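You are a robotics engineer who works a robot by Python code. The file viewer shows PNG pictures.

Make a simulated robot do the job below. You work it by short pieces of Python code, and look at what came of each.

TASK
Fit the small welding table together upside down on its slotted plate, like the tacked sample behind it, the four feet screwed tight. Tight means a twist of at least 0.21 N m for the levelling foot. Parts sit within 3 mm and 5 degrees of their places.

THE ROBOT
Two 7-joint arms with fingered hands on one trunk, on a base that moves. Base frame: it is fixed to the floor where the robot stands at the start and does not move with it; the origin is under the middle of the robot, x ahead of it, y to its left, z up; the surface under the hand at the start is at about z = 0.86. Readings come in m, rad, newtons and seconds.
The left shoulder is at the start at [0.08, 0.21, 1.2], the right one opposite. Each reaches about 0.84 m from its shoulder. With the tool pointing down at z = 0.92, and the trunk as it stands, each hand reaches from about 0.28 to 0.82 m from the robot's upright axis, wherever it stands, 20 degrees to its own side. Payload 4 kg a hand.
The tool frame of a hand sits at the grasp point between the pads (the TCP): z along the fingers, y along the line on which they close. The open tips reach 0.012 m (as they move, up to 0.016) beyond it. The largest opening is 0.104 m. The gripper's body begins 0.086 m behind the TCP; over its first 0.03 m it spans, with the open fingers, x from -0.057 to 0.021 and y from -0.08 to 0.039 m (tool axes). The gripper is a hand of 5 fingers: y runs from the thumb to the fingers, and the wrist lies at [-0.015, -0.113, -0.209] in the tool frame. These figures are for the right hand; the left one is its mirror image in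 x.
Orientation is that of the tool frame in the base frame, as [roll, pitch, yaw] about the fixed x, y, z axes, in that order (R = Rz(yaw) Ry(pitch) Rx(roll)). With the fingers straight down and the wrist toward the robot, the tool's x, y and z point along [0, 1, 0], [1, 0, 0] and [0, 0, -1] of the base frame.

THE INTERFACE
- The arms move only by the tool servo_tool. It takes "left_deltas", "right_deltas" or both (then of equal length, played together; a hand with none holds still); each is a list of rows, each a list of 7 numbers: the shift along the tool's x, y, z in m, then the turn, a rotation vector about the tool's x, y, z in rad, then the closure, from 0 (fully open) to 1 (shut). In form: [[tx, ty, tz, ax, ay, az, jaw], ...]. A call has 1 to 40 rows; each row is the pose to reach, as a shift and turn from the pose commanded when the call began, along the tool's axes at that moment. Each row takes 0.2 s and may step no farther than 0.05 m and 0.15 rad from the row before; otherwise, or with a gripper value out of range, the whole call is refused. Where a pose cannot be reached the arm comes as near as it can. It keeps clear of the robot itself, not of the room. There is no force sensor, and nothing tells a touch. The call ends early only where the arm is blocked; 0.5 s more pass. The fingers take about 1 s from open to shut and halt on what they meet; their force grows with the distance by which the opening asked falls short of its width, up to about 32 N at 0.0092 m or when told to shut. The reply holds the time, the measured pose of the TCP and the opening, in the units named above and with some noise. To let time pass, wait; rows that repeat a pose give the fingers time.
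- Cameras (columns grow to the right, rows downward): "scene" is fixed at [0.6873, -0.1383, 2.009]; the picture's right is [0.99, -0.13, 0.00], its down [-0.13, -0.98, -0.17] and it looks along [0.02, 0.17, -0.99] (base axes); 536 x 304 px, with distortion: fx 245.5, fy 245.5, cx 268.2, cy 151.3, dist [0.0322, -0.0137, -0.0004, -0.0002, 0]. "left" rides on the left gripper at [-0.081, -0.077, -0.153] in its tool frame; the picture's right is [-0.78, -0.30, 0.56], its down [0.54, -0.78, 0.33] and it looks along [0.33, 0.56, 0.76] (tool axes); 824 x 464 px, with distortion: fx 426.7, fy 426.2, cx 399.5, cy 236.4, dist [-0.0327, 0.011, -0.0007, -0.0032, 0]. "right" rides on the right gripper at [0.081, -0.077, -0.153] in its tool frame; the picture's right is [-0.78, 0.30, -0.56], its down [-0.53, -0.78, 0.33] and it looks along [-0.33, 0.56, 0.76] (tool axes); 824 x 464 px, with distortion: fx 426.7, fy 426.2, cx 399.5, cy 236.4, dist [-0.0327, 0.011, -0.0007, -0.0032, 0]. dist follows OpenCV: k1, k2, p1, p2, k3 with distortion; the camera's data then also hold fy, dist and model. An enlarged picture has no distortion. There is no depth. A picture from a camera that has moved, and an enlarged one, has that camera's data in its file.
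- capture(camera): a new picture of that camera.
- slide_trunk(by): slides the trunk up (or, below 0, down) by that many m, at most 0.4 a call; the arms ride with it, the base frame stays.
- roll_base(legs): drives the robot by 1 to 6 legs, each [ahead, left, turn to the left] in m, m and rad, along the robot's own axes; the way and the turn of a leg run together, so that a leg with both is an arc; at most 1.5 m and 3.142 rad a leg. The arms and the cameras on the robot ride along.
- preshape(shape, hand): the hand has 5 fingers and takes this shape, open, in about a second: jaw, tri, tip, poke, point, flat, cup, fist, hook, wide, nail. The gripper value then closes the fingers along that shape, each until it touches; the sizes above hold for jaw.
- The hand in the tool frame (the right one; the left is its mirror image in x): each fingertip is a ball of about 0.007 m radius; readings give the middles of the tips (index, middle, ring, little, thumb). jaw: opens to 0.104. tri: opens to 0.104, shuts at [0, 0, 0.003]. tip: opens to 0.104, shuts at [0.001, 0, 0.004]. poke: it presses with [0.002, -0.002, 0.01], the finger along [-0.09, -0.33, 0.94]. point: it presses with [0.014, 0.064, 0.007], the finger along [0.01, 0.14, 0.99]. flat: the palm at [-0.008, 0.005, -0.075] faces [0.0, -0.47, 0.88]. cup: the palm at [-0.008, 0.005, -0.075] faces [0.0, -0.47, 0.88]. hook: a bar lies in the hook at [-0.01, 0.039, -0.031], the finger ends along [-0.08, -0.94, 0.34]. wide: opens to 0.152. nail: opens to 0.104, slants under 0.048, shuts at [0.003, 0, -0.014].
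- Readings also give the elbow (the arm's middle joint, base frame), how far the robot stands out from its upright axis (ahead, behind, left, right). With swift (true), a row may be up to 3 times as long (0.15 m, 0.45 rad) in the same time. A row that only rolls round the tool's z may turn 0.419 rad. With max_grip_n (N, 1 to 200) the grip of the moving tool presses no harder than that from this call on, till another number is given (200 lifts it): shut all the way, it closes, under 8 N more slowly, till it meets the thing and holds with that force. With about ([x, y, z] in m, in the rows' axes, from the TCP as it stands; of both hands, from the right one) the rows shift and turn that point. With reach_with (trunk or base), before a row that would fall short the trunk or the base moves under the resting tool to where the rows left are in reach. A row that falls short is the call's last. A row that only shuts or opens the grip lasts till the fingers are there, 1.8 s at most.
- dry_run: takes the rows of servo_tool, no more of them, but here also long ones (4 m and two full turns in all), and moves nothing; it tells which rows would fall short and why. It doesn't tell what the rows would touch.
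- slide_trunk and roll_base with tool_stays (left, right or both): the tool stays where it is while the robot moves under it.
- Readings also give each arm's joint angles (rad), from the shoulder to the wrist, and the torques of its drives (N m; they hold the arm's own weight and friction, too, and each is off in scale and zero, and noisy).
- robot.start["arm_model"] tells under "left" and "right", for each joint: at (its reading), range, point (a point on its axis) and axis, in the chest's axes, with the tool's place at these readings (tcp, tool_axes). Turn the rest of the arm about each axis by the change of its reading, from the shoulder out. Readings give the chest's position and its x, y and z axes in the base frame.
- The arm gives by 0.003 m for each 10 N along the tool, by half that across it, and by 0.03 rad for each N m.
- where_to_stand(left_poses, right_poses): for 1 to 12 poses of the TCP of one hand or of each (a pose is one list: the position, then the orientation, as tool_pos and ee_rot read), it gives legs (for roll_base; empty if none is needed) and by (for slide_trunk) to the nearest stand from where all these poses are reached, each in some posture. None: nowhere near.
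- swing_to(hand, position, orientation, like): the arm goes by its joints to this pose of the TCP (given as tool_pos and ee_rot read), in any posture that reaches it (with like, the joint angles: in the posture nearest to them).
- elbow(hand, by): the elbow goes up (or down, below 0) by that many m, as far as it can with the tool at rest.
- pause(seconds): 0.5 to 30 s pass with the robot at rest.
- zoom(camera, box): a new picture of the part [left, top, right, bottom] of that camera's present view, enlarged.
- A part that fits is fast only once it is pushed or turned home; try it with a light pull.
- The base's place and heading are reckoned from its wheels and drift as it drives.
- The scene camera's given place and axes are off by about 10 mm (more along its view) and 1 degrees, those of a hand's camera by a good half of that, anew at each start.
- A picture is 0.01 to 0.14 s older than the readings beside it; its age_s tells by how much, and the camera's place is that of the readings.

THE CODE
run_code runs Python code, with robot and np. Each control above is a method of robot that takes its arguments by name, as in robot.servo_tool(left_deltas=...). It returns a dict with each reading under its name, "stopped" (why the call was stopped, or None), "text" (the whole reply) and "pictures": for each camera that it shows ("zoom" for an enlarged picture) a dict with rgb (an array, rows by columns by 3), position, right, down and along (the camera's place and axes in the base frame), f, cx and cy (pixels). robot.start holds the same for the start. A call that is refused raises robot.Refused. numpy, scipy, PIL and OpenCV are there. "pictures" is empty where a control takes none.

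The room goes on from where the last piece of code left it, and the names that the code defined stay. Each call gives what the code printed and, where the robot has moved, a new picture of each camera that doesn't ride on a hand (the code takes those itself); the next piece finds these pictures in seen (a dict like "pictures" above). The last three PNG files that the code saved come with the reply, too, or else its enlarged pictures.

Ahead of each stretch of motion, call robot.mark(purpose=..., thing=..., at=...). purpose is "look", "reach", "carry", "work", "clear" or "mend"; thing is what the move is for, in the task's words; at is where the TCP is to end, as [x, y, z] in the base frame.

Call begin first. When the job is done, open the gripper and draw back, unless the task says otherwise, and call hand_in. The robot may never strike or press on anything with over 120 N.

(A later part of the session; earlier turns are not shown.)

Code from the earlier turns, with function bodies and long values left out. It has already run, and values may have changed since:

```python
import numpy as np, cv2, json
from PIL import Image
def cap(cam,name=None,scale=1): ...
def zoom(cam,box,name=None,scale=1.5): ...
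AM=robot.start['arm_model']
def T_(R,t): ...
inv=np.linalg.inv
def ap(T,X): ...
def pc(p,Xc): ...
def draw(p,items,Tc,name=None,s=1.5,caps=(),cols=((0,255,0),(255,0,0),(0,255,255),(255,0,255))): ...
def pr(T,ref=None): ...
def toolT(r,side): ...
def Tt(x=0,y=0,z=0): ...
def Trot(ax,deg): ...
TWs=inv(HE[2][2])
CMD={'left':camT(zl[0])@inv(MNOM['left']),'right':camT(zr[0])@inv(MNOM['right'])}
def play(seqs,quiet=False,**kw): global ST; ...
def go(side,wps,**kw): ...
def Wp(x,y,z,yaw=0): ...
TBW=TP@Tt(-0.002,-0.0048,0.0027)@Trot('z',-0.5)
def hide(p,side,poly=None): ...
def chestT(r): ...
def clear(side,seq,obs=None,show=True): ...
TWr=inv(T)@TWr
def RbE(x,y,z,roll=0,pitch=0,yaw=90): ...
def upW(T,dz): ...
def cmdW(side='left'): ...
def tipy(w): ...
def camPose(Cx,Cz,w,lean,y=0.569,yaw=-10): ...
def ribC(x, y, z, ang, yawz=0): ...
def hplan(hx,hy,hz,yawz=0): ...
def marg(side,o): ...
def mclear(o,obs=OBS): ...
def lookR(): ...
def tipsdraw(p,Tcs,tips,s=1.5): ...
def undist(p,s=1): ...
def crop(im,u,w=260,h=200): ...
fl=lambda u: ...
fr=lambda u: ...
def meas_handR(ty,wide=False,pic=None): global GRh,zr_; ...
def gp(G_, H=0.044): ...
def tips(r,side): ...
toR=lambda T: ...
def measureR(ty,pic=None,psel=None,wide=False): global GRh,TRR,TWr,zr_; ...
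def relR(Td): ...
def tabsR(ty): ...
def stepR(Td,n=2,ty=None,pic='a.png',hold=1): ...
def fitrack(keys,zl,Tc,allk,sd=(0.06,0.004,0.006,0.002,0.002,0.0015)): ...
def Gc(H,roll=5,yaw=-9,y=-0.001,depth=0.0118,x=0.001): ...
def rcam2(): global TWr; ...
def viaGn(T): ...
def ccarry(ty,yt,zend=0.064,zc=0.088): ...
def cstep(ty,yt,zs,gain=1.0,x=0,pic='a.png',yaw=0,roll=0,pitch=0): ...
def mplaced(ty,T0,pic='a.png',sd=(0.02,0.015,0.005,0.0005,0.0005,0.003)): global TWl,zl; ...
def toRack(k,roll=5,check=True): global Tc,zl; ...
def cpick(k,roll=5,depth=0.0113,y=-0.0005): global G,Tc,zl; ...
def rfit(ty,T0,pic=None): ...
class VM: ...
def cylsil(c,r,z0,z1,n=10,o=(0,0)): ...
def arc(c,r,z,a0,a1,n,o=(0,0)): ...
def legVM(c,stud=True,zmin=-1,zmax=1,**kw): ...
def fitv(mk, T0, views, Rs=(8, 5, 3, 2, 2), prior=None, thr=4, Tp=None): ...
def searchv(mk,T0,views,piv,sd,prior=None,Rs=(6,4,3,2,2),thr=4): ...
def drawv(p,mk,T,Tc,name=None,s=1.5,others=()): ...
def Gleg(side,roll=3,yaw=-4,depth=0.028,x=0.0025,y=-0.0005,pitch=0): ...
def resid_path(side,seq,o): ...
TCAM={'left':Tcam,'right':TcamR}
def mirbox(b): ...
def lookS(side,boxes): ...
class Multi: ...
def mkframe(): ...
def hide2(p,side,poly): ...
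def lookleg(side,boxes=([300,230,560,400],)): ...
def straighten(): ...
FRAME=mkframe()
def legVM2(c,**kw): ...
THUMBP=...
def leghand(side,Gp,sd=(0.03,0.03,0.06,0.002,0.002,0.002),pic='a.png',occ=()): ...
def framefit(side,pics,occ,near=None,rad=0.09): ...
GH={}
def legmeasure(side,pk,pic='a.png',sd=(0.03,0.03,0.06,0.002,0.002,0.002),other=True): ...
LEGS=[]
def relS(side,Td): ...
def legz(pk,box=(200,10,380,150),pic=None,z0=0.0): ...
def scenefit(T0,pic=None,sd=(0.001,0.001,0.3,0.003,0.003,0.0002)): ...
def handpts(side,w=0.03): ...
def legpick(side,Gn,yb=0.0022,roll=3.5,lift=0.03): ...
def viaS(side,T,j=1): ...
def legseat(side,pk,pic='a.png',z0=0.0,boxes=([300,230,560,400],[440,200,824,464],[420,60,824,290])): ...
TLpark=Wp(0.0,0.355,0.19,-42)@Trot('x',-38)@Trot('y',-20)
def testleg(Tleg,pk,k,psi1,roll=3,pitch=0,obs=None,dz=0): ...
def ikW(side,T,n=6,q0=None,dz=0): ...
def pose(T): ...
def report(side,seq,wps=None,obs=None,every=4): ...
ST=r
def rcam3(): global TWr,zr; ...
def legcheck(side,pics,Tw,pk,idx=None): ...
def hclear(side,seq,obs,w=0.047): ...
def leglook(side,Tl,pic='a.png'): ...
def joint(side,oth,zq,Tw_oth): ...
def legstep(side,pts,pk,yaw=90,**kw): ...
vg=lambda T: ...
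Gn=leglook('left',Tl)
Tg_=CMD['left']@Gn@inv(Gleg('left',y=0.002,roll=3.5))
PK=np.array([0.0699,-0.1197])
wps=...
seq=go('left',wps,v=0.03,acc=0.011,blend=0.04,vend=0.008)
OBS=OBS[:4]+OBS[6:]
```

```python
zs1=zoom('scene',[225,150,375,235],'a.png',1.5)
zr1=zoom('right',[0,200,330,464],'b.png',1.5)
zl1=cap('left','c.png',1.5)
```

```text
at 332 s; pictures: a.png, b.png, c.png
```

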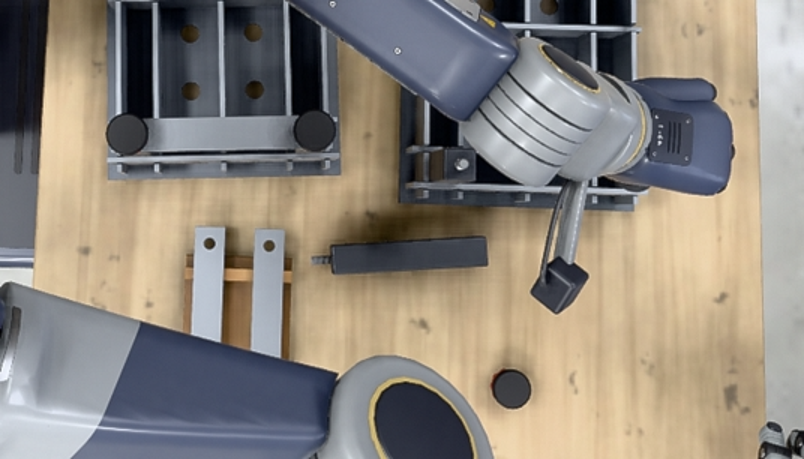

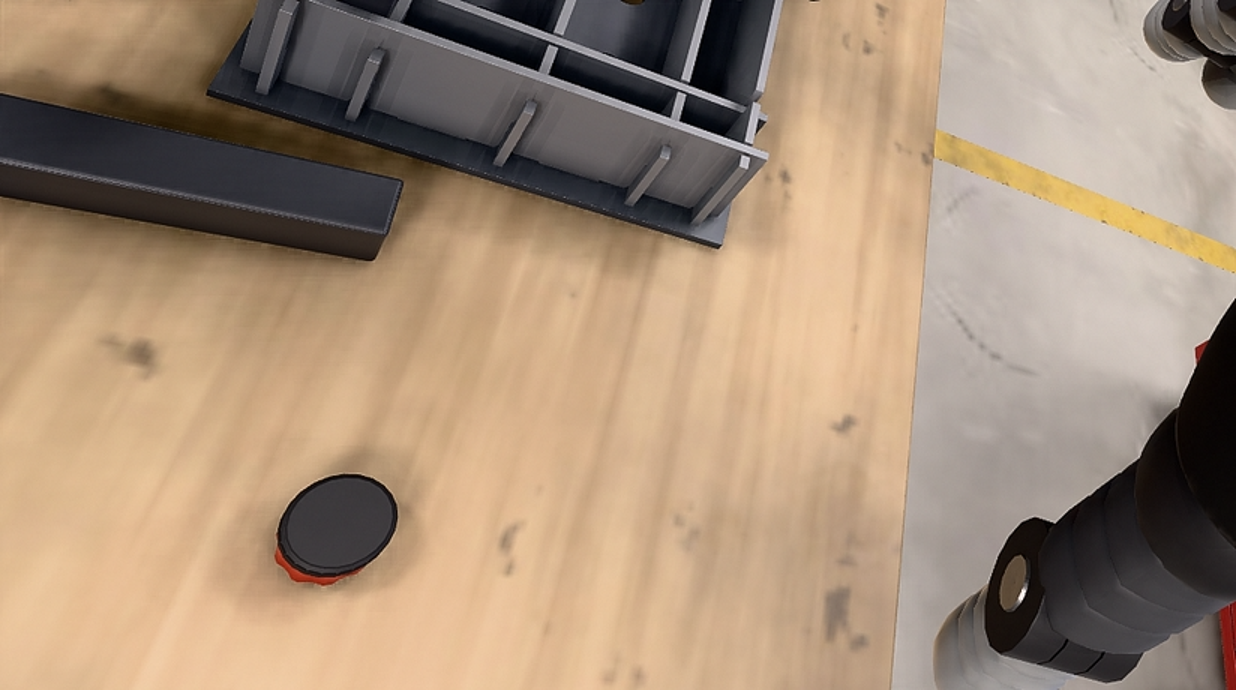

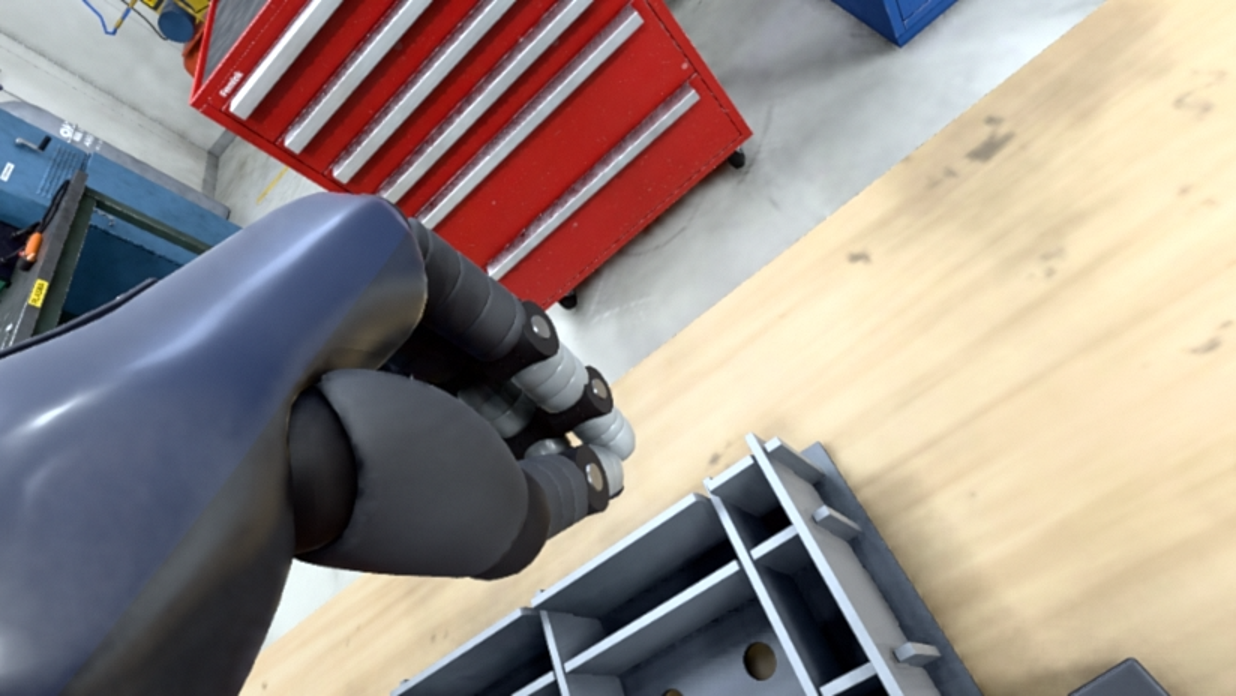

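```python
zs2=zoom('scene',[215,190,385,290],'a.png',1.5)
zs3=zoom('scene',[130,20,480,304],'b.png',1.5)
print(ST['text'])
```

```text
time: 331.6
left_tool_pos: [0.9808, -0.1477, 1.0262]
left_ee_rot: [3.08, -0.017, 1.331]
left_gripper_width: 0.0
left_shape: jaw
left_fingertips: [[-0.0078, 0.0048, 0.0046], [0.011, 0.0024, 0.0034], [0.0277, 0.0037, 0.0007], [0.042, 0.0053, -0.0117], [-0.0002, -0.0013, 0.0009]]
left_joint angles: [-0.862, 0.731, 0.358, 0.824, -0.672, -0.941, 0.677]
left_joint torques: [0.15, 14.71, -0.33, 5.29, -0.59, 0.67, -0.03]
left_elbow: [0.6376, 0.104, 1.222]
right_tool_pos: [0.9508, -0.3672, 1.1916]
right_ee_rot: [2.879, -0.001, 2.714]
right_gripper_width: 0.1019
right_shape: jaw
right_fingertips: [[0.0053, 0.0592, 0.0027], [-0.0108, 0.0591, 0.0037], [-0.0279, 0.0603, 0.0002], [-0.043, 0.0565, -0.0186], [0.0004, -0.0603, 0.0021]]
right_joint angles: [0.351, 1.201, 0.813, 0.574, 0.115, -1.984, -1.861]
right_joint torques: [2.88, 17.15, 0.03, 4.52, 1.19, -0.49, -0.07]
right_elbow: [0.7229, -0.2733, 1.3402]
left joints allow a turn about the tool's z of: [1.571, -0.698]
trunk travel left (down, up): [-0.835, 0.005]
robot x, y, heading: [0.4359, 0.0725, -0.172]
stands out: [0.647, 0.27, 0.299, 0.567]
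chest position: [0.4385, 0.0677, 1.4603]
chest axes: [[0.9859, -0.1674, -0.0032], [0.1674, 0.9859, 0.0015], [0.0029, -0.0021, 1.0]]
at 332 s; pictures: a.png, b.png
```

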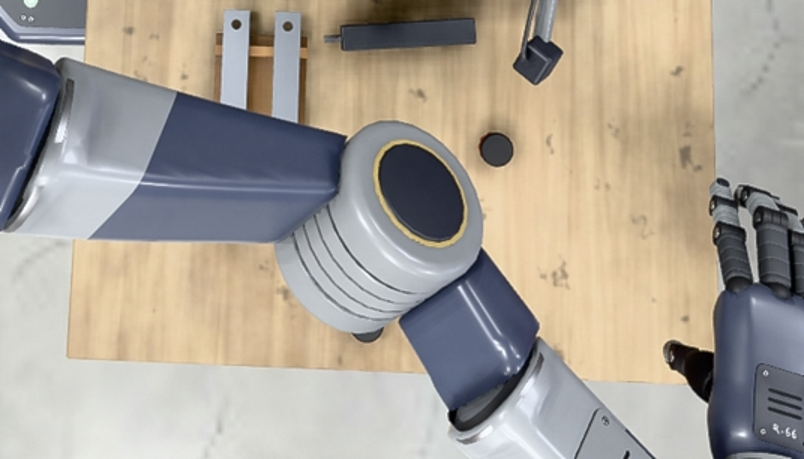

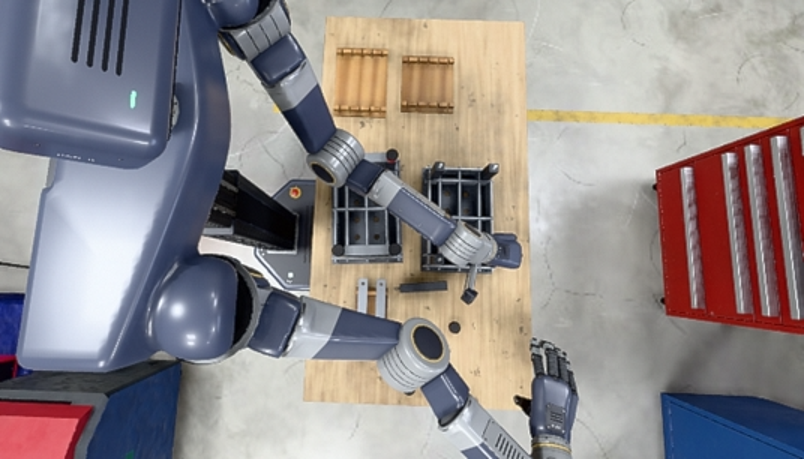

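```python
def lying(xb,yb,ang):  # leg frame: origin bottom centre, z toward the stud
    return Tt(xb,yb,0.0075)@Trot('z',ang)@Trot('y',-90)
zsL=zoom('scene',[272,180,328,212]); zrL=zoom('right',[0,215,150,320])
T0=lying(-0.027,-0.190,3)
views=[dict(pics=[zsL],T=TWs),dict(pics=[zrL],T=TWr)]
T,info=searchv(legVM2,T0,views,[0,0,0.065],(0.03,0.002,0.002,0.001,0.004,0.004))
print(pr(T),info)
T,info=fitv(legVM2,T,views,Rs=(10,6,4,3,2,2))
print(pr(T),info, np.round(ap(T,[[0,0,0],[0,0,0.13]])*1e3,1))
TLy=T
a=drawv(zsL,legVM2,T,TWs,None,1.0,others=[(FRAME,np.eye(4))]); b=drawv(zrL,legVM2,T,TWr,None,1.0,others=[(FRAME,np.eye(4))])
h=min(a.shape[0],b.shape[0]); Image.fromarray(np.hstack([a[:h],b[:h]])).save('a.png')
```

```text
mm [ -27.9  -187.63    7.9 ] deg [-94.07 -88.47  99.37] {'n': 538, 'inl': 474, 'sg': 0.38, 'sd': array([0.28, 0.8 , 1.4 , 0.06, 0.02, 0.01])}
mm [ -27.99 -187.64    7.69] deg [-71.49 -88.53  76.77] {'n': 546, 'inl': 449, 'sg': 0.43, 'sd': array([0.32, 0.96, 1.73, 0.07, 0.03, 0.01])} [[ -28.  -187.6    7.7]
 [-157.4 -199.6    8.8]]
at 332 s; pictures: a.png
```

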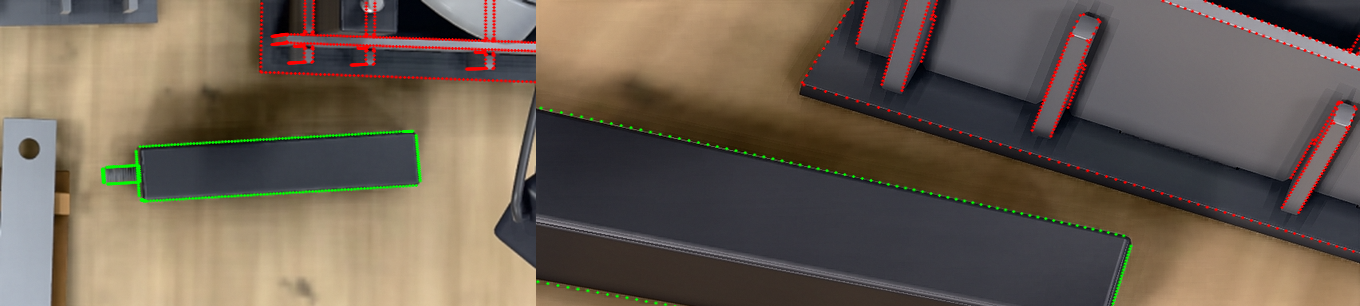

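```python
ang=np.degrees(np.arctan2(199.6-187.6,157.4-28)); TLy=lying(-0.028,-0.1876,ang)
def Gslant(al=42,h=0.078,up=0.002,y=0.0):
    a=np.radians(al); R=np.array([[-np.sin(a),0,np.cos(a)],[0,1,0],[-np.cos(a),0,-np.sin(a)]]).T
    c=np.array([up,y,h]); return inv(T_(R,c-R@np.array([-0.0025,0,0.0035])))
Gs=Gslant()
Tpk=TLy@inv(Gs); print(pr(Tpk))
for nm,T in [('pick',Tpk),('hi',RbE(0.064,-0.114,0.054,0,0,-90)@inv(Gs)),('seat',RbE(0.07,-0.12,0.0,0,0,-90)@inv(Gs)),('mid',RbE(-0.02,-0.25,0.07,0,0,-80)@inv(Gs))]:
    s=ikW('right',T,n=8); print(nm,pr(T),[(round(m,2),np.round(q,2).tolist(),np.round(e,2).tolist()) for m,q,e in s[:2]])
print(np.round(AM['right']['range'],2))
s=ikW('left',TLpark,n=8); print('park',[(round(m,2),np.round(q,2).tolist(),np.round(e,2).tolist()) for m,q,e in s[:2]])
print(pr(cmdW('right')),pr(cmdW('left')))
```

```text
mm [-109.85 -195.19   10.43] deg [ 180.    42.  -174.7]
pick mm [-109.85 -195.19   10.43] deg [ 180.    42.  -174.7] [(np.float64(0.91), [-0.93, -0.24, 1.06, 1.18, -1.8, 0.97, 0.38], [-0.5, -0.26, 0.3]), (np.float64(0.84), [-0.26, -0.1, 0.66, 1.18, -2.02, 1.13, 0.31], [-0.48, -0.21, 0.29])]
hi mm [  64.   -116.93  136.2 ] deg [180. -48.  90.] [(np.float64(0.96), [0.5, 0.41, -0.5, 0.99, 1.19, -0.85, -0.27], [-0.35, -0.27, 0.31]), (np.float64(0.96), [0.35, 0.39, -0.25, 0.99, 1.1, -0.91, -0.3], [-0.35, -0.25, 0.31])]
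seat mm [  70.   -122.93   82.2 ] deg [180. -48.  90.] [(np.float64(0.66), [0.68, 0.87, -1.9, 0.7, -0.13, 0.43, 2.16], [-0.26, -0.37, 0.4]), (np.float64(0.66), [0.68, 0.86, -1.87, 0.7, -0.18, 0.43, 2.18], [-0.26, -0.37, 0.4])]
mid mm [ -19.49 -252.88  152.2 ] deg [-180.  -48.  100.] [(np.float64(0.64), [0.9, 0.44, -0.48, 1.01, 1.22, -1.36, -0.57], [-0.37, -0.3, 0.31]), (np.float64(0.61), [0.83, 0.43, -0.36, 1.01, 1.17, -1.39, -0.58], [-0.37, -0.29, 0.31])]
[[-1.87  1.87]
 [-1.15  2.16]
 [-2.57  2.57]
 [ 0.03  2.57]
 [-2.86  2.86]
 [-2.01  2.01]
 [-3.    3.  ]]
park [(np.float64(0.32), [0.97, 0.89, -1.09, 0.36, -0.91, 1.54, 1.37], [-0.33, 0.41, 0.4]), (np.float64(0.32), [0.99, 0.92, -1.23, 0.36, -0.78, 1.52, 1.35], [-0.33, 0.42, 0.4])]
mm [  70. -335.  325.] deg [165.   0. 166.] mm [  62.   -115.11  158.81] deg [176.47  -1.07  86.51]
at 332 s; pictures: none, as the robot has not moved
```

```python
Tpre=Tt(-0.028,-0.008,0.055)@Tpk
Tm=Wp(-0.06,-0.33,0.20,85)@Trot('y',-20)
print(pr(Tm))
wR=[(TBW@Tm,0.7),(TBW@Tpre,0.58)]
sR=go('right',wR,v=0.04,acc=0.014)
oR=report('right',sR,wR,obs=OBS,every=2)
Tc0=cmdW('left')
wL=[(TBW@upW(Tc0,0.06),0.8),(TBW@Wp(0.0,0.1,0.25,-20)@Trot('x',-15),0.4),(TBW@TLpark,0.3)]
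sL=go('left',wL,v=0.045,acc=0.016)
oL=report('left',sL,wL,obs=OBS); print(hclear('left',sL,OBS))
```

```text
mm [ -60. -330.  200.] deg [180.  20. 175.]
right rows 13 (np.float64(0.0), 1, 5, np.float64(0.34)) res 14.7 clr 0.164
   0 [ 0.06 -0.33  0.32] [ 0.33  1.17  0.81  0.62  0.12 -1.99 -1.88] elbow [-0.17 -0.28  0.46]
   2 [ 0.03 -0.33  0.28] [ 0.23  0.97  0.81  0.96  0.16 -2.01 -2.02] elbow [-0.2  -0.25  0.41]
   4 [-0.03 -0.33  0.23] [ 0.13  0.69  0.81  1.29  0.26 -2.01 -2.19] elbow [-0.25 -0.22  0.35]
   6 [-0.07 -0.31  0.18] [-0.01  0.4   0.89  1.48  0.44 -1.92 -2.32] elbow [-0.33 -0.19  0.31]
   8 [-0.1  -0.27  0.13] [-0.25  0.07  0.94  1.54  0.76 -1.65 -2.4 ] elbow [-0.43 -0.19  0.29]
   10 [-0.13 -0.22  0.08] [-0.35 -0.22  0.76  1.51  1.08 -1.28 -2.55] elbow [-0.51 -0.22  0.3 ]
   12 [-0.14 -0.2   0.07] [-0.34 -0.28  0.66  1.46  1.19 -1.15 -2.66] elbow [-0.53 -0.23  0.31]
   12 [-0.14 -0.2   0.07] [-0.34 -0.28  0.66  1.46  1.19 -1.15 -2.66] elbow [-0.53 -0.23  0.31]
every row is in reach

left rows 15 (np.float64(0.2), 13, 5, np.float64(0.22)) res 0.0 clr 0.152
   0 [ 0.06 -0.12  0.17] [-0.86  0.74  0.36  0.84 -0.66 -0.96  0.65] elbow [-0.32  0.06  0.36]
   4 [ 0.03 -0.02  0.23] [-0.82  0.44  0.42  1.48 -0.33 -1.09  0.2 ] elbow [-0.37  0.13  0.31]
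   8 [0.   0.15 0.24] [-0.44  0.13  0.64  1.75  0.6  -1.12 -0.71] elbow [-0.42  0.19  0.29]
   12 [0.   0.32 0.2 ] [ 0.4   0.65  0.75  0.8   0.77 -1.8  -1.63] elbow [-0.28  0.27  0.35]
   14 [0.   0.35 0.19] [ 0.65  0.84  0.68  0.36  0.67 -1.79 -1.8 ] elbow [-0.26  0.33  0.38]
every row is in reach

[0.077 0.081 0.088 0.092 0.1   0.087 0.082 0.074 0.066 0.079 0.108 0.135 0.167 0.189 0.197]
at 332 s; pictures: scene
```

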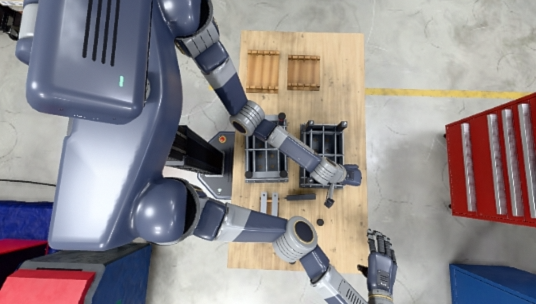

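```python
def uvof(side,Tt_,P):
    Xc=ap(inv(Tt_@TCAM[side]),np.array(P,float)); return np.round(np.c_[399.5+426.7*Xc[:,0]/Xc[:,2],236.4+426.2*Xc[:,1]/Xc[:,2],Xc[:,2]*1e3])
pts=[[0.07,-0.12,0.05],[0.07,-0.12,0.147],[-0.07,-0.12,0.147],[0.07,0.12,0.147],[-0.07,0.12,0.147],[-0.1,-0.2,0.0]]
for T in [TLpark,Wp(-0.01,0.33,0.21,-45)@Trot('x',-32)@Trot('y',-18)]:
    print(np.round((T@TCAM['left'])[:3,3],3)); print(uvof('left',T,pts))
Tm=Wp(-0.05,-0.345,0.215,55)@Trot('y',-12)
wR=[(TBW@Tm,0.7),(TBW@Tpre,0.58)]
sR=go('right',wR,v=0.04,acc=0.014)
oR=report('right',sR,wR,obs=OBS,every=2); print(hclear('right',sR,OBS,w=0.045))
print(THUMBP)
```

```text
[-0.136  0.445  0.274]
[[635. 176. 558.]
 [617. 105. 528.]
 [765.  67. 424.]
 [530. 188. 385.]
 [720. 162. 281.]
 [823. 166. 494.]]
[-0.138  0.415  0.31 ]
[[600. 165. 564.]
 [583.  96. 525.]
 [725.  62. 426.]
 [497. 198. 385.]
 [679. 182. 286.]
 [777. 153. 512.]]
right rows 14 (np.float64(0.0), 1, 5, np.float64(0.37)) res 2.0 clr 0.161
   0 [ 0.06 -0.34  0.32] [ 0.32  1.16  0.81  0.65  0.11 -1.99 -1.86] elbow [-0.17 -0.28  0.46]
   2 [ 0.02 -0.34  0.28] [ 0.18  0.93  0.85  1.08  0.13 -2.01 -1.86] elbow [-0.2  -0.23  0.4 ]
   4 [-0.03 -0.34  0.23] [-0.01  0.64  0.96  1.46  0.2  -1.9  -1.84] elbow [-0.26 -0.19  0.34]
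   6 [-0.07 -0.32  0.19] [-0.22  0.36  1.08  1.61  0.43 -1.75 -1.94] elbow [-0.34 -0.17  0.31]
   8 [-0.09 -0.28  0.14] [-0.46  0.04  1.12  1.62  0.77 -1.52 -2.09] elbow [-0.44 -0.19  0.29]
   10 [-0.12 -0.24  0.1 ] [-0.54 -0.24  0.92  1.56  1.09 -1.22 -2.32] elbow [-0.51 -0.24  0.3 ]
   12 [-0.14 -0.21  0.07] [-0.53 -0.33  0.78  1.48  1.24 -1.1  -2.59] elbow [-0.53 -0.25  0.31]
   13 [-0.14 -0.2   0.07] [-0.53 -0.33  0.76  1.46  1.26 -1.08 -2.64] elbow [-0.54 -0.25  0.31]
every row is in reach

[0.255 0.239 0.216 0.195 0.179 0.16  0.131 0.105 0.087 0.071 0.051 0.04  0.033 0.03 ]
[[  0. 237.]
 [190. 130.]
 [220. 124.]
 [262. 127.]
 [290. 147.]
 [360. 185.]
 [377. 215.]
 [403. 238.]
 [408. 255.]
 [385. 250.]
 [345. 250.]
 [300. 262.]
 [285. 268.]
 [318. 292.]
 [342. 322.]
 [358. 352.]
 [400. 348.]
 [425. 343.]
 [441. 365.]
 [428. 405.]
 [373. 422.]
 [330. 442.]
 [300. 442.]
 [197. 392.]
 [163. 464.]
 [  0. 464.]]
at 332 s; pictures: scene
```

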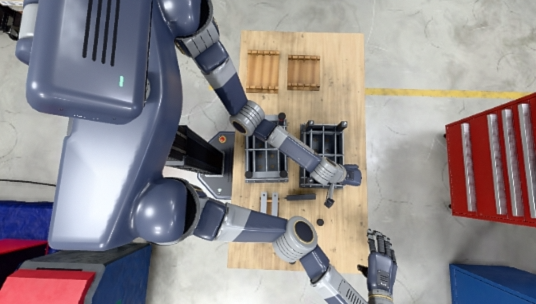

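```python
TLpark2=Wp(-0.01,0.33,0.21,-45)@Trot('x',-32)@Trot('y',-18)
Tm=Wp(-0.05,-0.35,0.215,48)@Trot('y',-10)
wR=[(TBW@Tm,0.7),(TBW@Tpre,0.58)]
sR=go('right',wR,v=0.04,acc=0.013)
wL=[(TBW@upW(Tc0,0.05),0.8),(TBW@Wp(0.01,0.1,0.245,-20)@Trot('x',-12),0.4),(TBW@TLpark2,0.3)]
sL=go('left',wL,v=0.045,acc=0.016)
oR=clear('right',sR); oL=clear('left',sL); print(hclear('left',sL,OBS))
robot.mark(purpose='mend',thing='leg',at=[float(x) for x in (TBW@Tpk)[:3,3]])
r=play({'left':sL,'right':sR})
pR=cap('right','a.png',1.5); pL=cap('left','b.png',1.5); zs2=zoom('scene',[215,170,385,290],'c.png',1.5)
```

```text
rows 16 min clear 0.160 at 7 min margin 0.00 end q [-0.56 -0.34  0.77  1.46  1.27 -1.07 -2.63] elbow [-0.536 -0.259  0.315]
rows 15 min clear 0.152 at 5 min margin 0.13 end q [ 0.46  0.72  0.69  0.76  0.7  -1.88 -1.63] elbow [-0.266  0.283  0.357]
[0.077 0.08  0.083 0.09  0.092 0.08  0.082 0.074 0.069 0.078 0.103 0.128 0.156 0.174 0.18 ]
t 335.9 left rows 16 err mm [-1.97 -0.58 -0.24] deg [-0.02  0.01 -0.  ] open 0.0726 elbowW [-0.267  0.283  0.352] q [0.438, 0.702, 0.707, 0.796, 0.707, -1.894, -1.618] chest 1.4591
t 335.9 right rows 16 err mm [ 1.07 -1.95  2.84] deg [ 0.04 -0.23  0.09] open 0.0424 elbowW [-0.528 -0.227  0.309] q [-0.351, -0.279, 0.686, 1.45, 1.199, -1.162, -2.684] chest 1.4591
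at 336 s; pictures: scene, a.png, b.png, c.png
```

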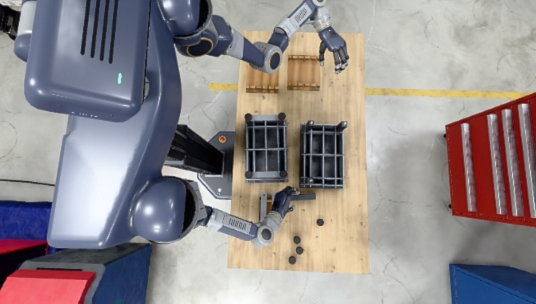

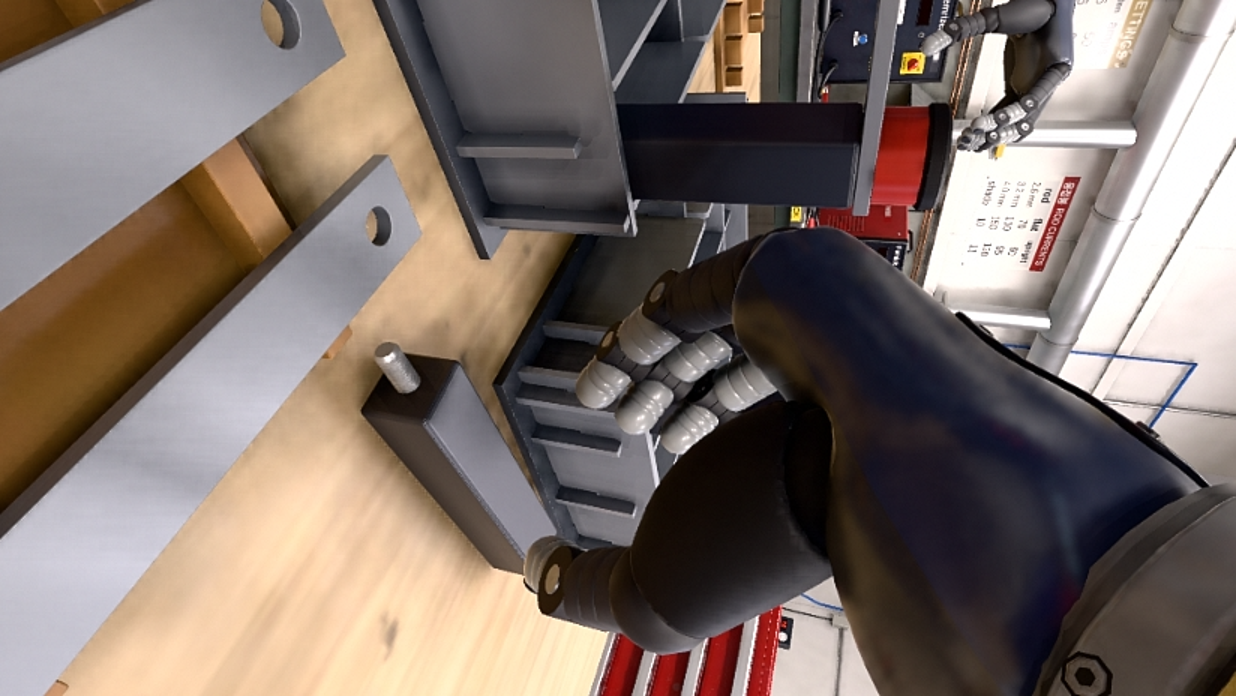

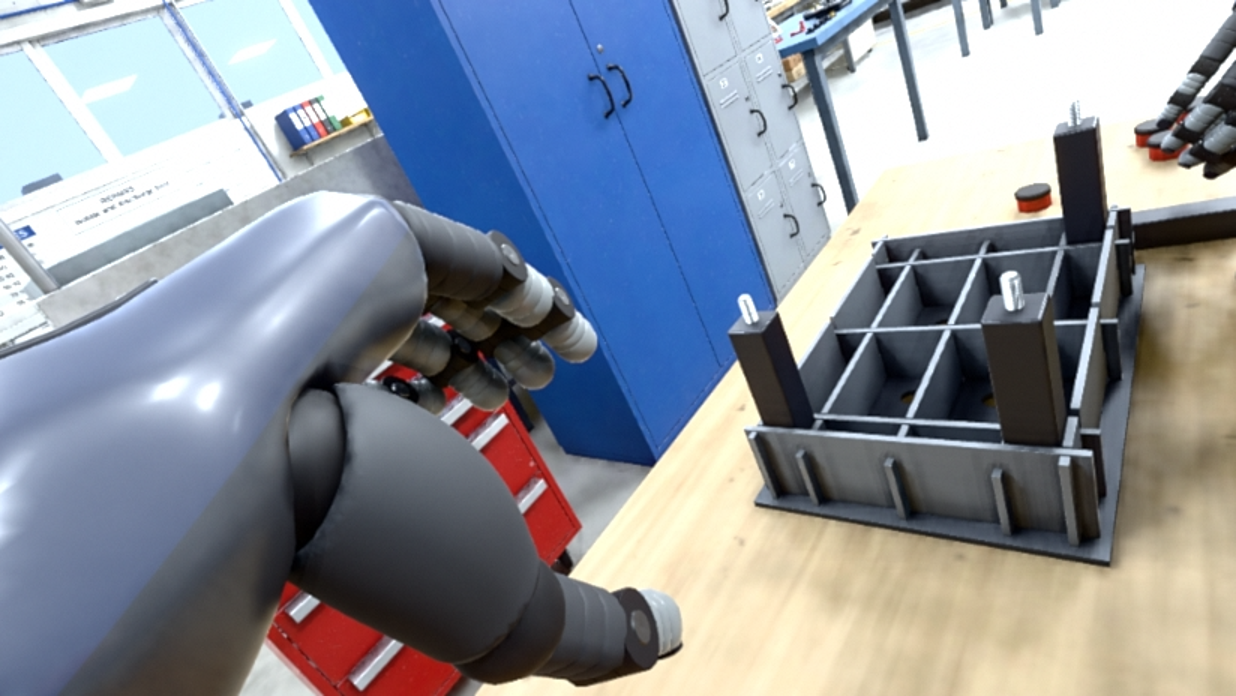

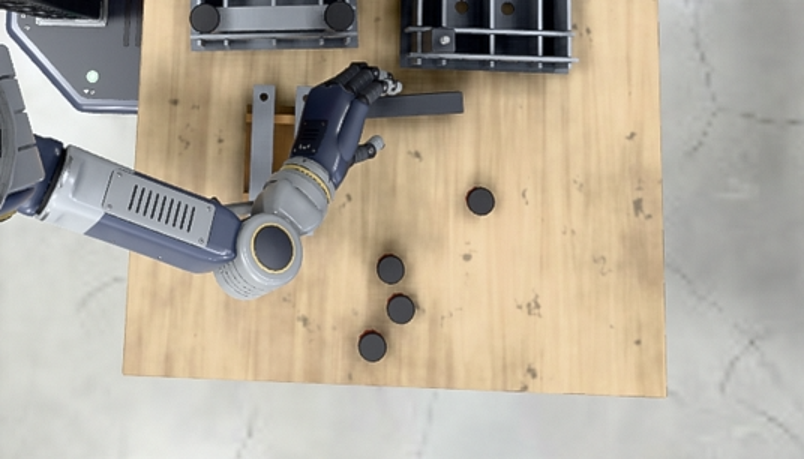

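```python
zl=hide2(zoom('right',[215,210,435,400]),'right',THUMBP)
zl=hide(zl,'right',np.array([[345,355],[380,352],[420,360],[420,430],[345,420]],float))
Gp=inv(cmdW('right'))@TLy
Gn,info=searchv(legVM2,Gp,[dict(pics=[zl],T=TCAM['right'])],[0,0,0.1],(0.03,0.01,0.01,0.003,0.004,0.004))
print(pr(Gn),pr(Gp),info); print(np.round(ap(cmdW('right')@Gn,[[0,0,0],[0,0,0.078],[0,0,0.13]])*1e3,1), np.round(ap(TLy,[0,0,0.078])*1e3,1))
drawv(zl,legVM2,Gn,TCAM['right'],'a.png',1.5)
print(pr(toolT(ST,'right'),CMD['right']), tips(ST,'right'))
```

```text
mm [-43.28  11.12 120.62] deg [179.17  48.39 179.34] mm [-43.59   5.38 117.2 ] deg [180.  48. 180.] {'n': 325, 'inl': 283, 'sg': 0.35, 'sd': array([0.37, 0.58, 3.34, 0.06, 0.05, 0.11])}
[[ -26.5 -181.7    4.8]
 [-104.2 -188.4    4.2]
 [-156.  -192.9    3.9]] [-105.7 -194.8    7.5]
mm [ 1.07 -1.95  2.84] deg [ 0.04 -0.23  0.09] [[5.6, 28.2, 3.5], [-11.5, 28.3, 4.2], [-27.8, 29.0, 0.0], [-43.5, 31.6, -12.3], [0.3, -28.9, 2.9]]
at 336 s; pictures: a.png
```

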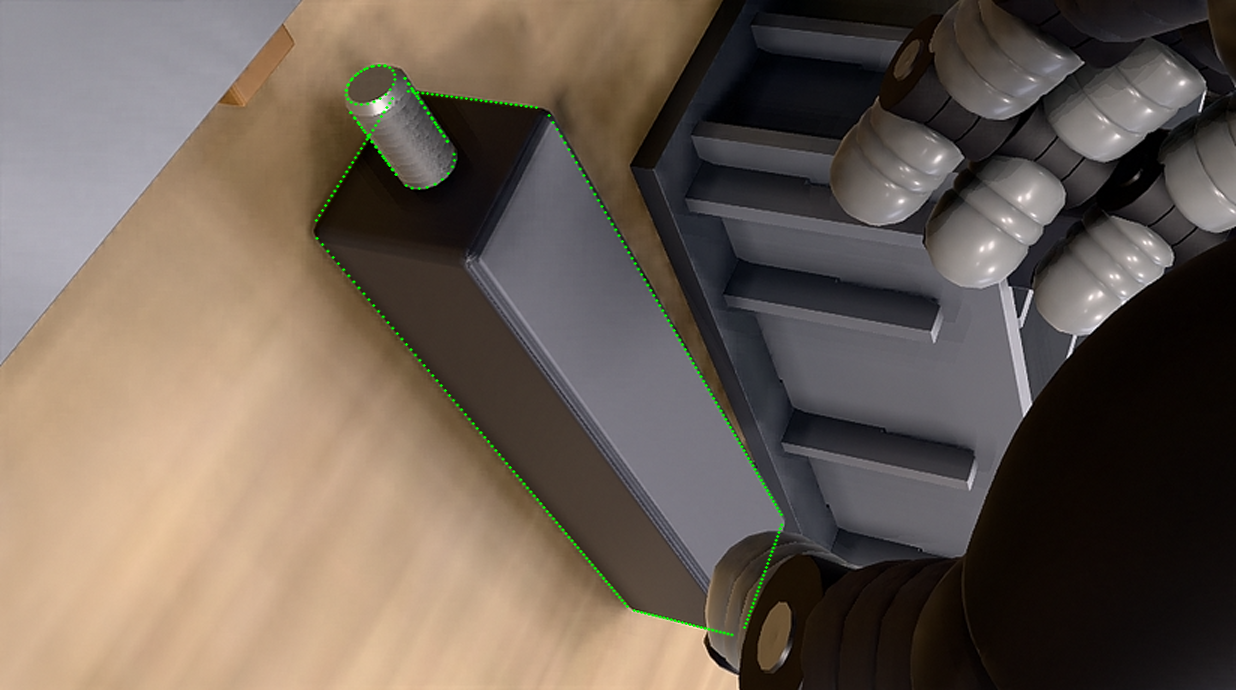

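```python
Gs=Gslant(42,0.078,0.002,0.0)
Tl_=cmdW('right')@Tt(0,-0.003,0)@Gn
b=ap(Tl_,[0,0,0.078]); dirn=Tl_[:3,2]; a_=np.degrees(np.arctan2(-dirn[1],-dirn[0])); print(b,a_)
Tl2=Tt(*b)@Trot('z',a_)@Trot('y',-90)@Tt(0,0,-0.078)
Tg=Tl2@inv(Gs); print(pr(Tg))
sR=go('right',[(TBW@Tt(-0.006,0,0.022)@Tg,0.58),(TBW@Tg,0.6)],v=0.022,acc=0.009,blend=0.015)
r=play({'right':sR})
zl=hide2(zoom('right',[200,200,460,425],'a.png'),'right',THUMBP)
zq=zoom('left',[730,90,824,190],'b.png',2)
```

```text
[-0.1039 -0.1914  0.0042] 4.965195737579189
mm [-108.09 -191.8     7.14] deg [-180.     42.   -175.03]
t 337.7 right rows 6 err mm [-2.65  0.04  0.69] deg [-0.   -0.4   0.35] open 0.0423 elbowW [-0.481 -0.21   0.297] q [-0.351, -0.099, 0.733, 1.155, 1.148, -1.108, -2.847] chest 1.4591
at 338 s; pictures: scene, a.png, b.png
```

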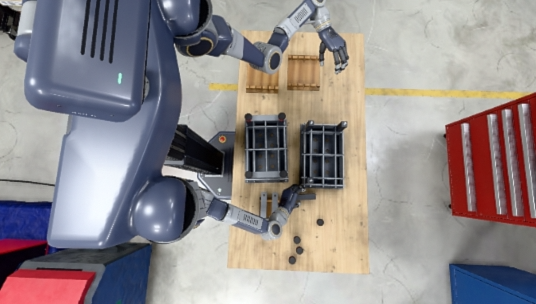

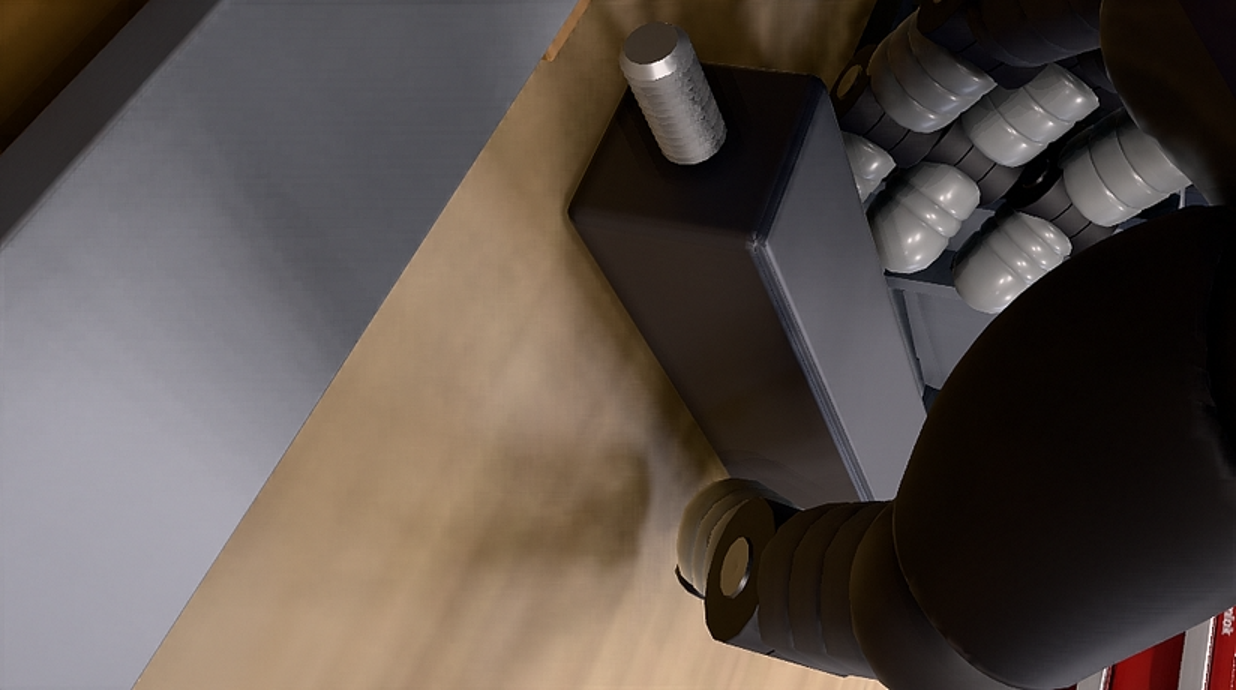

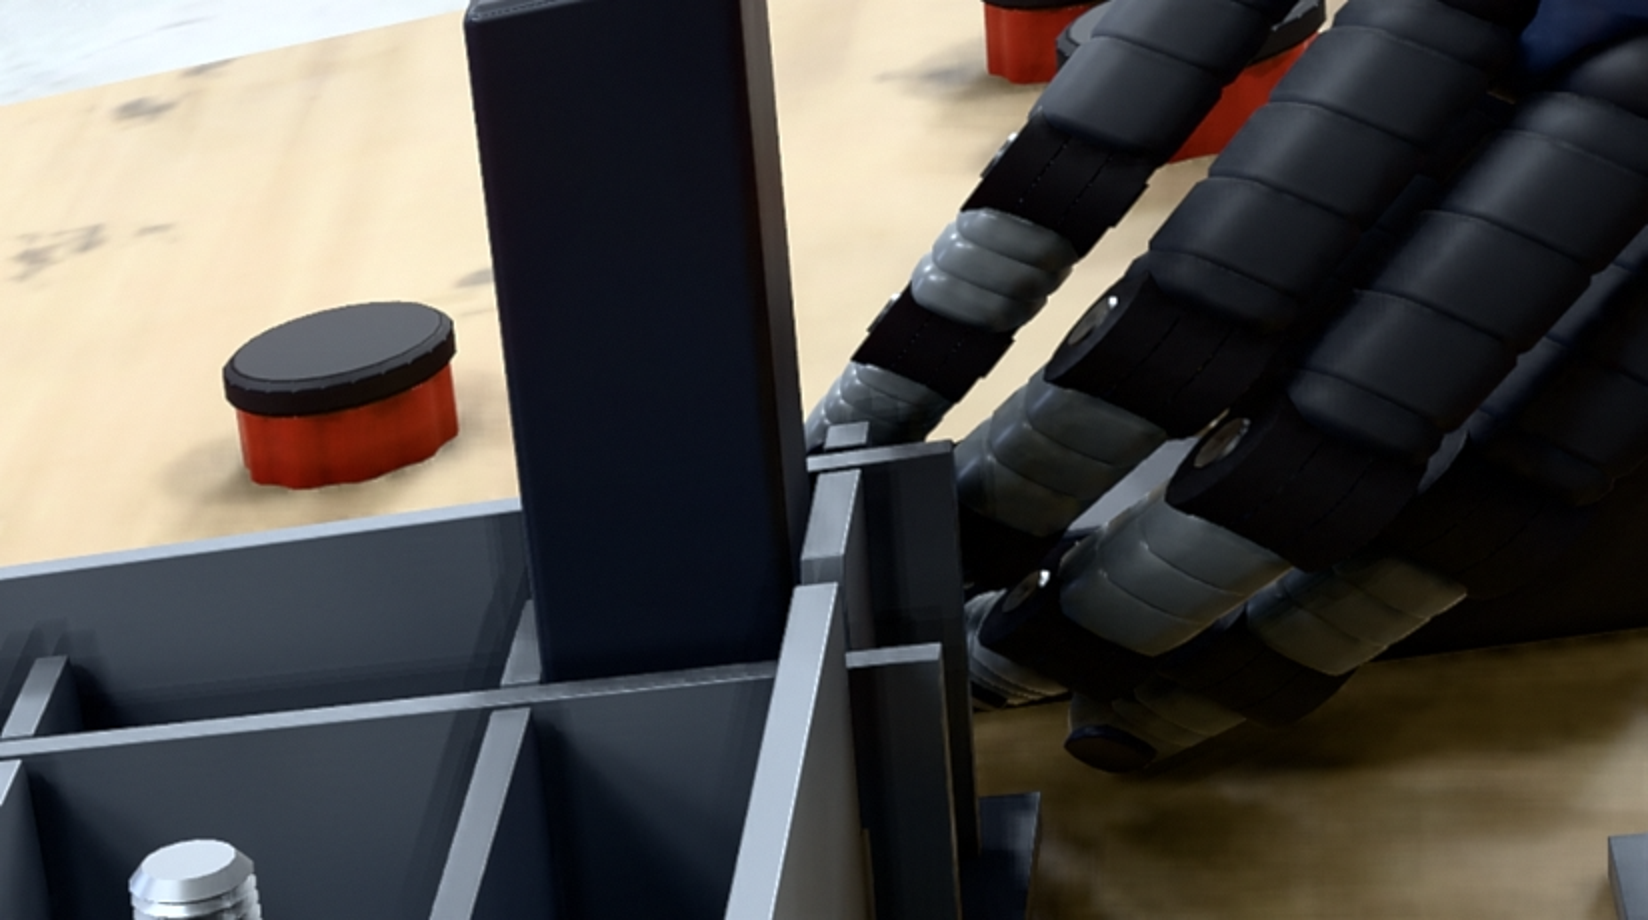

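```python
zl=hide(zl,'right',np.array([[340,355],[380,352],[420,360],[420,430],[340,420]],float))
Gn,info=searchv(legVM2,Gs,[dict(pics=[zl],T=TCAM['right'])],[0,0,0.1],(0.03,0.01,0.01,0.003,0.004,0.004))
print(pr(Gn),pr(Gs),info)
tp=np.array(ST['right_fingertips'])
print('tips in leg frame (x up)',np.round(ap(inv(Gn),tp)*1e3,1).tolist()); print('with bias',np.round(ap(inv(Tt(0,-0.003,0.00275)@Gn),tp)*1e3,1).tolist())
zq2=zoom('left',[490,110,790,380]); TWl=framefit('left',[zq2],LEGS); print(pr(TWl))
# right tips in W by the leg on the table
TW_tool=TLy@inv(Gn); P=ap(TW_tool,tp); print(np.round(P*1e3,1))
im=draw(zq,[(FRAME,np.eye(4))],TWl,None,2.0)
for Tx,col in ((TLy@inv(Gn),(255,0,0)),(TLy@inv(Tt(0,-0.003,0.00275)@Gn),(0,255,255))):
    Xc=ap(inv(TWl)@Tx,tp); 
    for u,x in zip((pc(zq,Xc)+0.5)*2-0.5,Xc): cv2.circle(im,tuple(int(a) for a in u),int(2*zq['f']*0.007/x[2]),col,1,cv2.LINE_AA)
Image.fromarray(im[300:920,700:1648]).save('a.png')
```

```text
mm [-57.56   0.67  53.17] deg [179.97  48.49 179.78] mm [-59.13   0.    57.18] deg [180.  48. 180.] {'n': 237, 'inl': 198, 'sg': 0.49, 'sd': array([1.56, 1.38, 3.48, 0.14, 0.16, 0.11])}
tips in leg frame (x up) [[-3.9, 27.7, 79.3], [6.2, 27.8, 66.9], [20.2, 28.4, 57.5], [39.8, 31.0, 53.8], [-0.8, -29.4, 76.7]]
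with bias [[-1.9, 30.7, 81.1], [8.3, 30.8, 68.7], [22.2, 31.4, 59.3], [41.9, 34.0, 55.7], [1.3, -26.4, 78.5]]
frame mm [0.62 4.16 1.13] deg [ 0.32 -0.15  0.09] 3755 3526 0.34 [0.11 0.15 0.06 0.01 0.03 0.02]
mm [-138.08  414.74  307.58] deg [-116.05   24.01 -141.1 ]
[[-109.5 -167.3    3.6]
 [ -97.2 -166.1   13.7]
 [ -87.8 -164.6   27.7]
 [ -84.5 -161.7   47.3]
 [-101.7 -223.9    6.7]]
at 338 s; pictures: a.png
```

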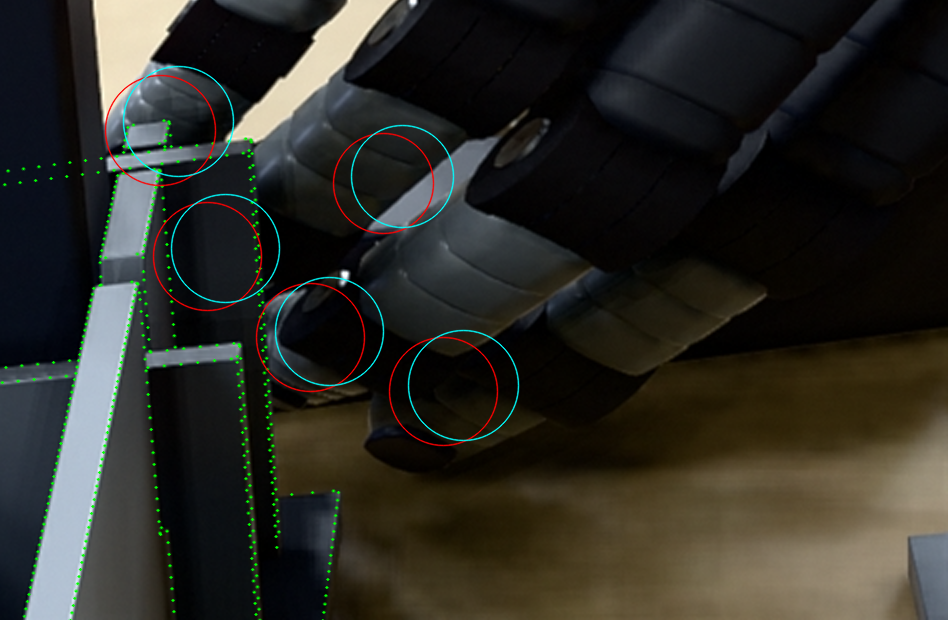

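```python
play({'right':[(CMD['right'],1)]},max_grip_n=19,quiet=True); print(tips(ST,'right'))
play({'right':go('right',[(TBW@Tt(0,-0.008,0.022)@cmdW('right'),1)],v=0.01,acc=0.005)},quiet=True); print(tips(ST,'right'))
zl=hide2(zoom('right',[200,200,460,425],'b.png'),'right',THUMBP)
THP2=np.array([[362,335],[395,328],[440,345],[440,430],[362,400]],float)
zl=hide(zl,'right',THP2)
G2,info=searchv(legVM2,Gn,[dict(pics=[zl],T=TCAM['right'])],[0,0,0.078],(0.03,0.08,0.02,0.003,0.003,0.003))
print(pr(G2),pr(Gn),info); tp=np.array(ST['right_fingertips'])
print('tips in leg frame (x up)',np.round(ap(inv(G2),tp)*1e3,1).tolist()); print(ST['right_joint torques'])
drawv(zl,legVM2,G2,TCAM['right'],'a.png',1.5)
```

```text
[[6.0, 13.8, 5.1], [-11.0, 17.2, 2.7], [-28.0, 9.5, 0.1], [-42.3, 10.8, -12.3], [0.4, -24.7, 3.0]]
[[6.0, 13.8, 5.1], [-11.5, 15.6, 4.6], [-28.0, 7.4, -0.6], [-42.5, 10.1, -12.3], [0.5, -20.4, 3.0]]
mm [-53.76  -0.74  57.78] deg [176.74  45.22 176.64] mm [-57.56   0.67  53.17] deg [179.97  48.49 179.78] {'n': 247, 'inl': 207, 'sg': 0.44, 'sd': array([1.45, 0.94, 2.6 , 0.11, 0.16, 0.1 ])}
tips in leg frame (x up) [[-4.0, 13.5, 79.7], [8.7, 15.0, 67.7], [23.7, 6.3, 59.5], [42.3, 8.2, 57.5], [-0.1, -20.8, 76.8]]
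[3.08, 2.42, 1.15, 7.02, 1.51, -0.54, -0.07]
at 341 s; pictures: scene, b.png, a.png
```

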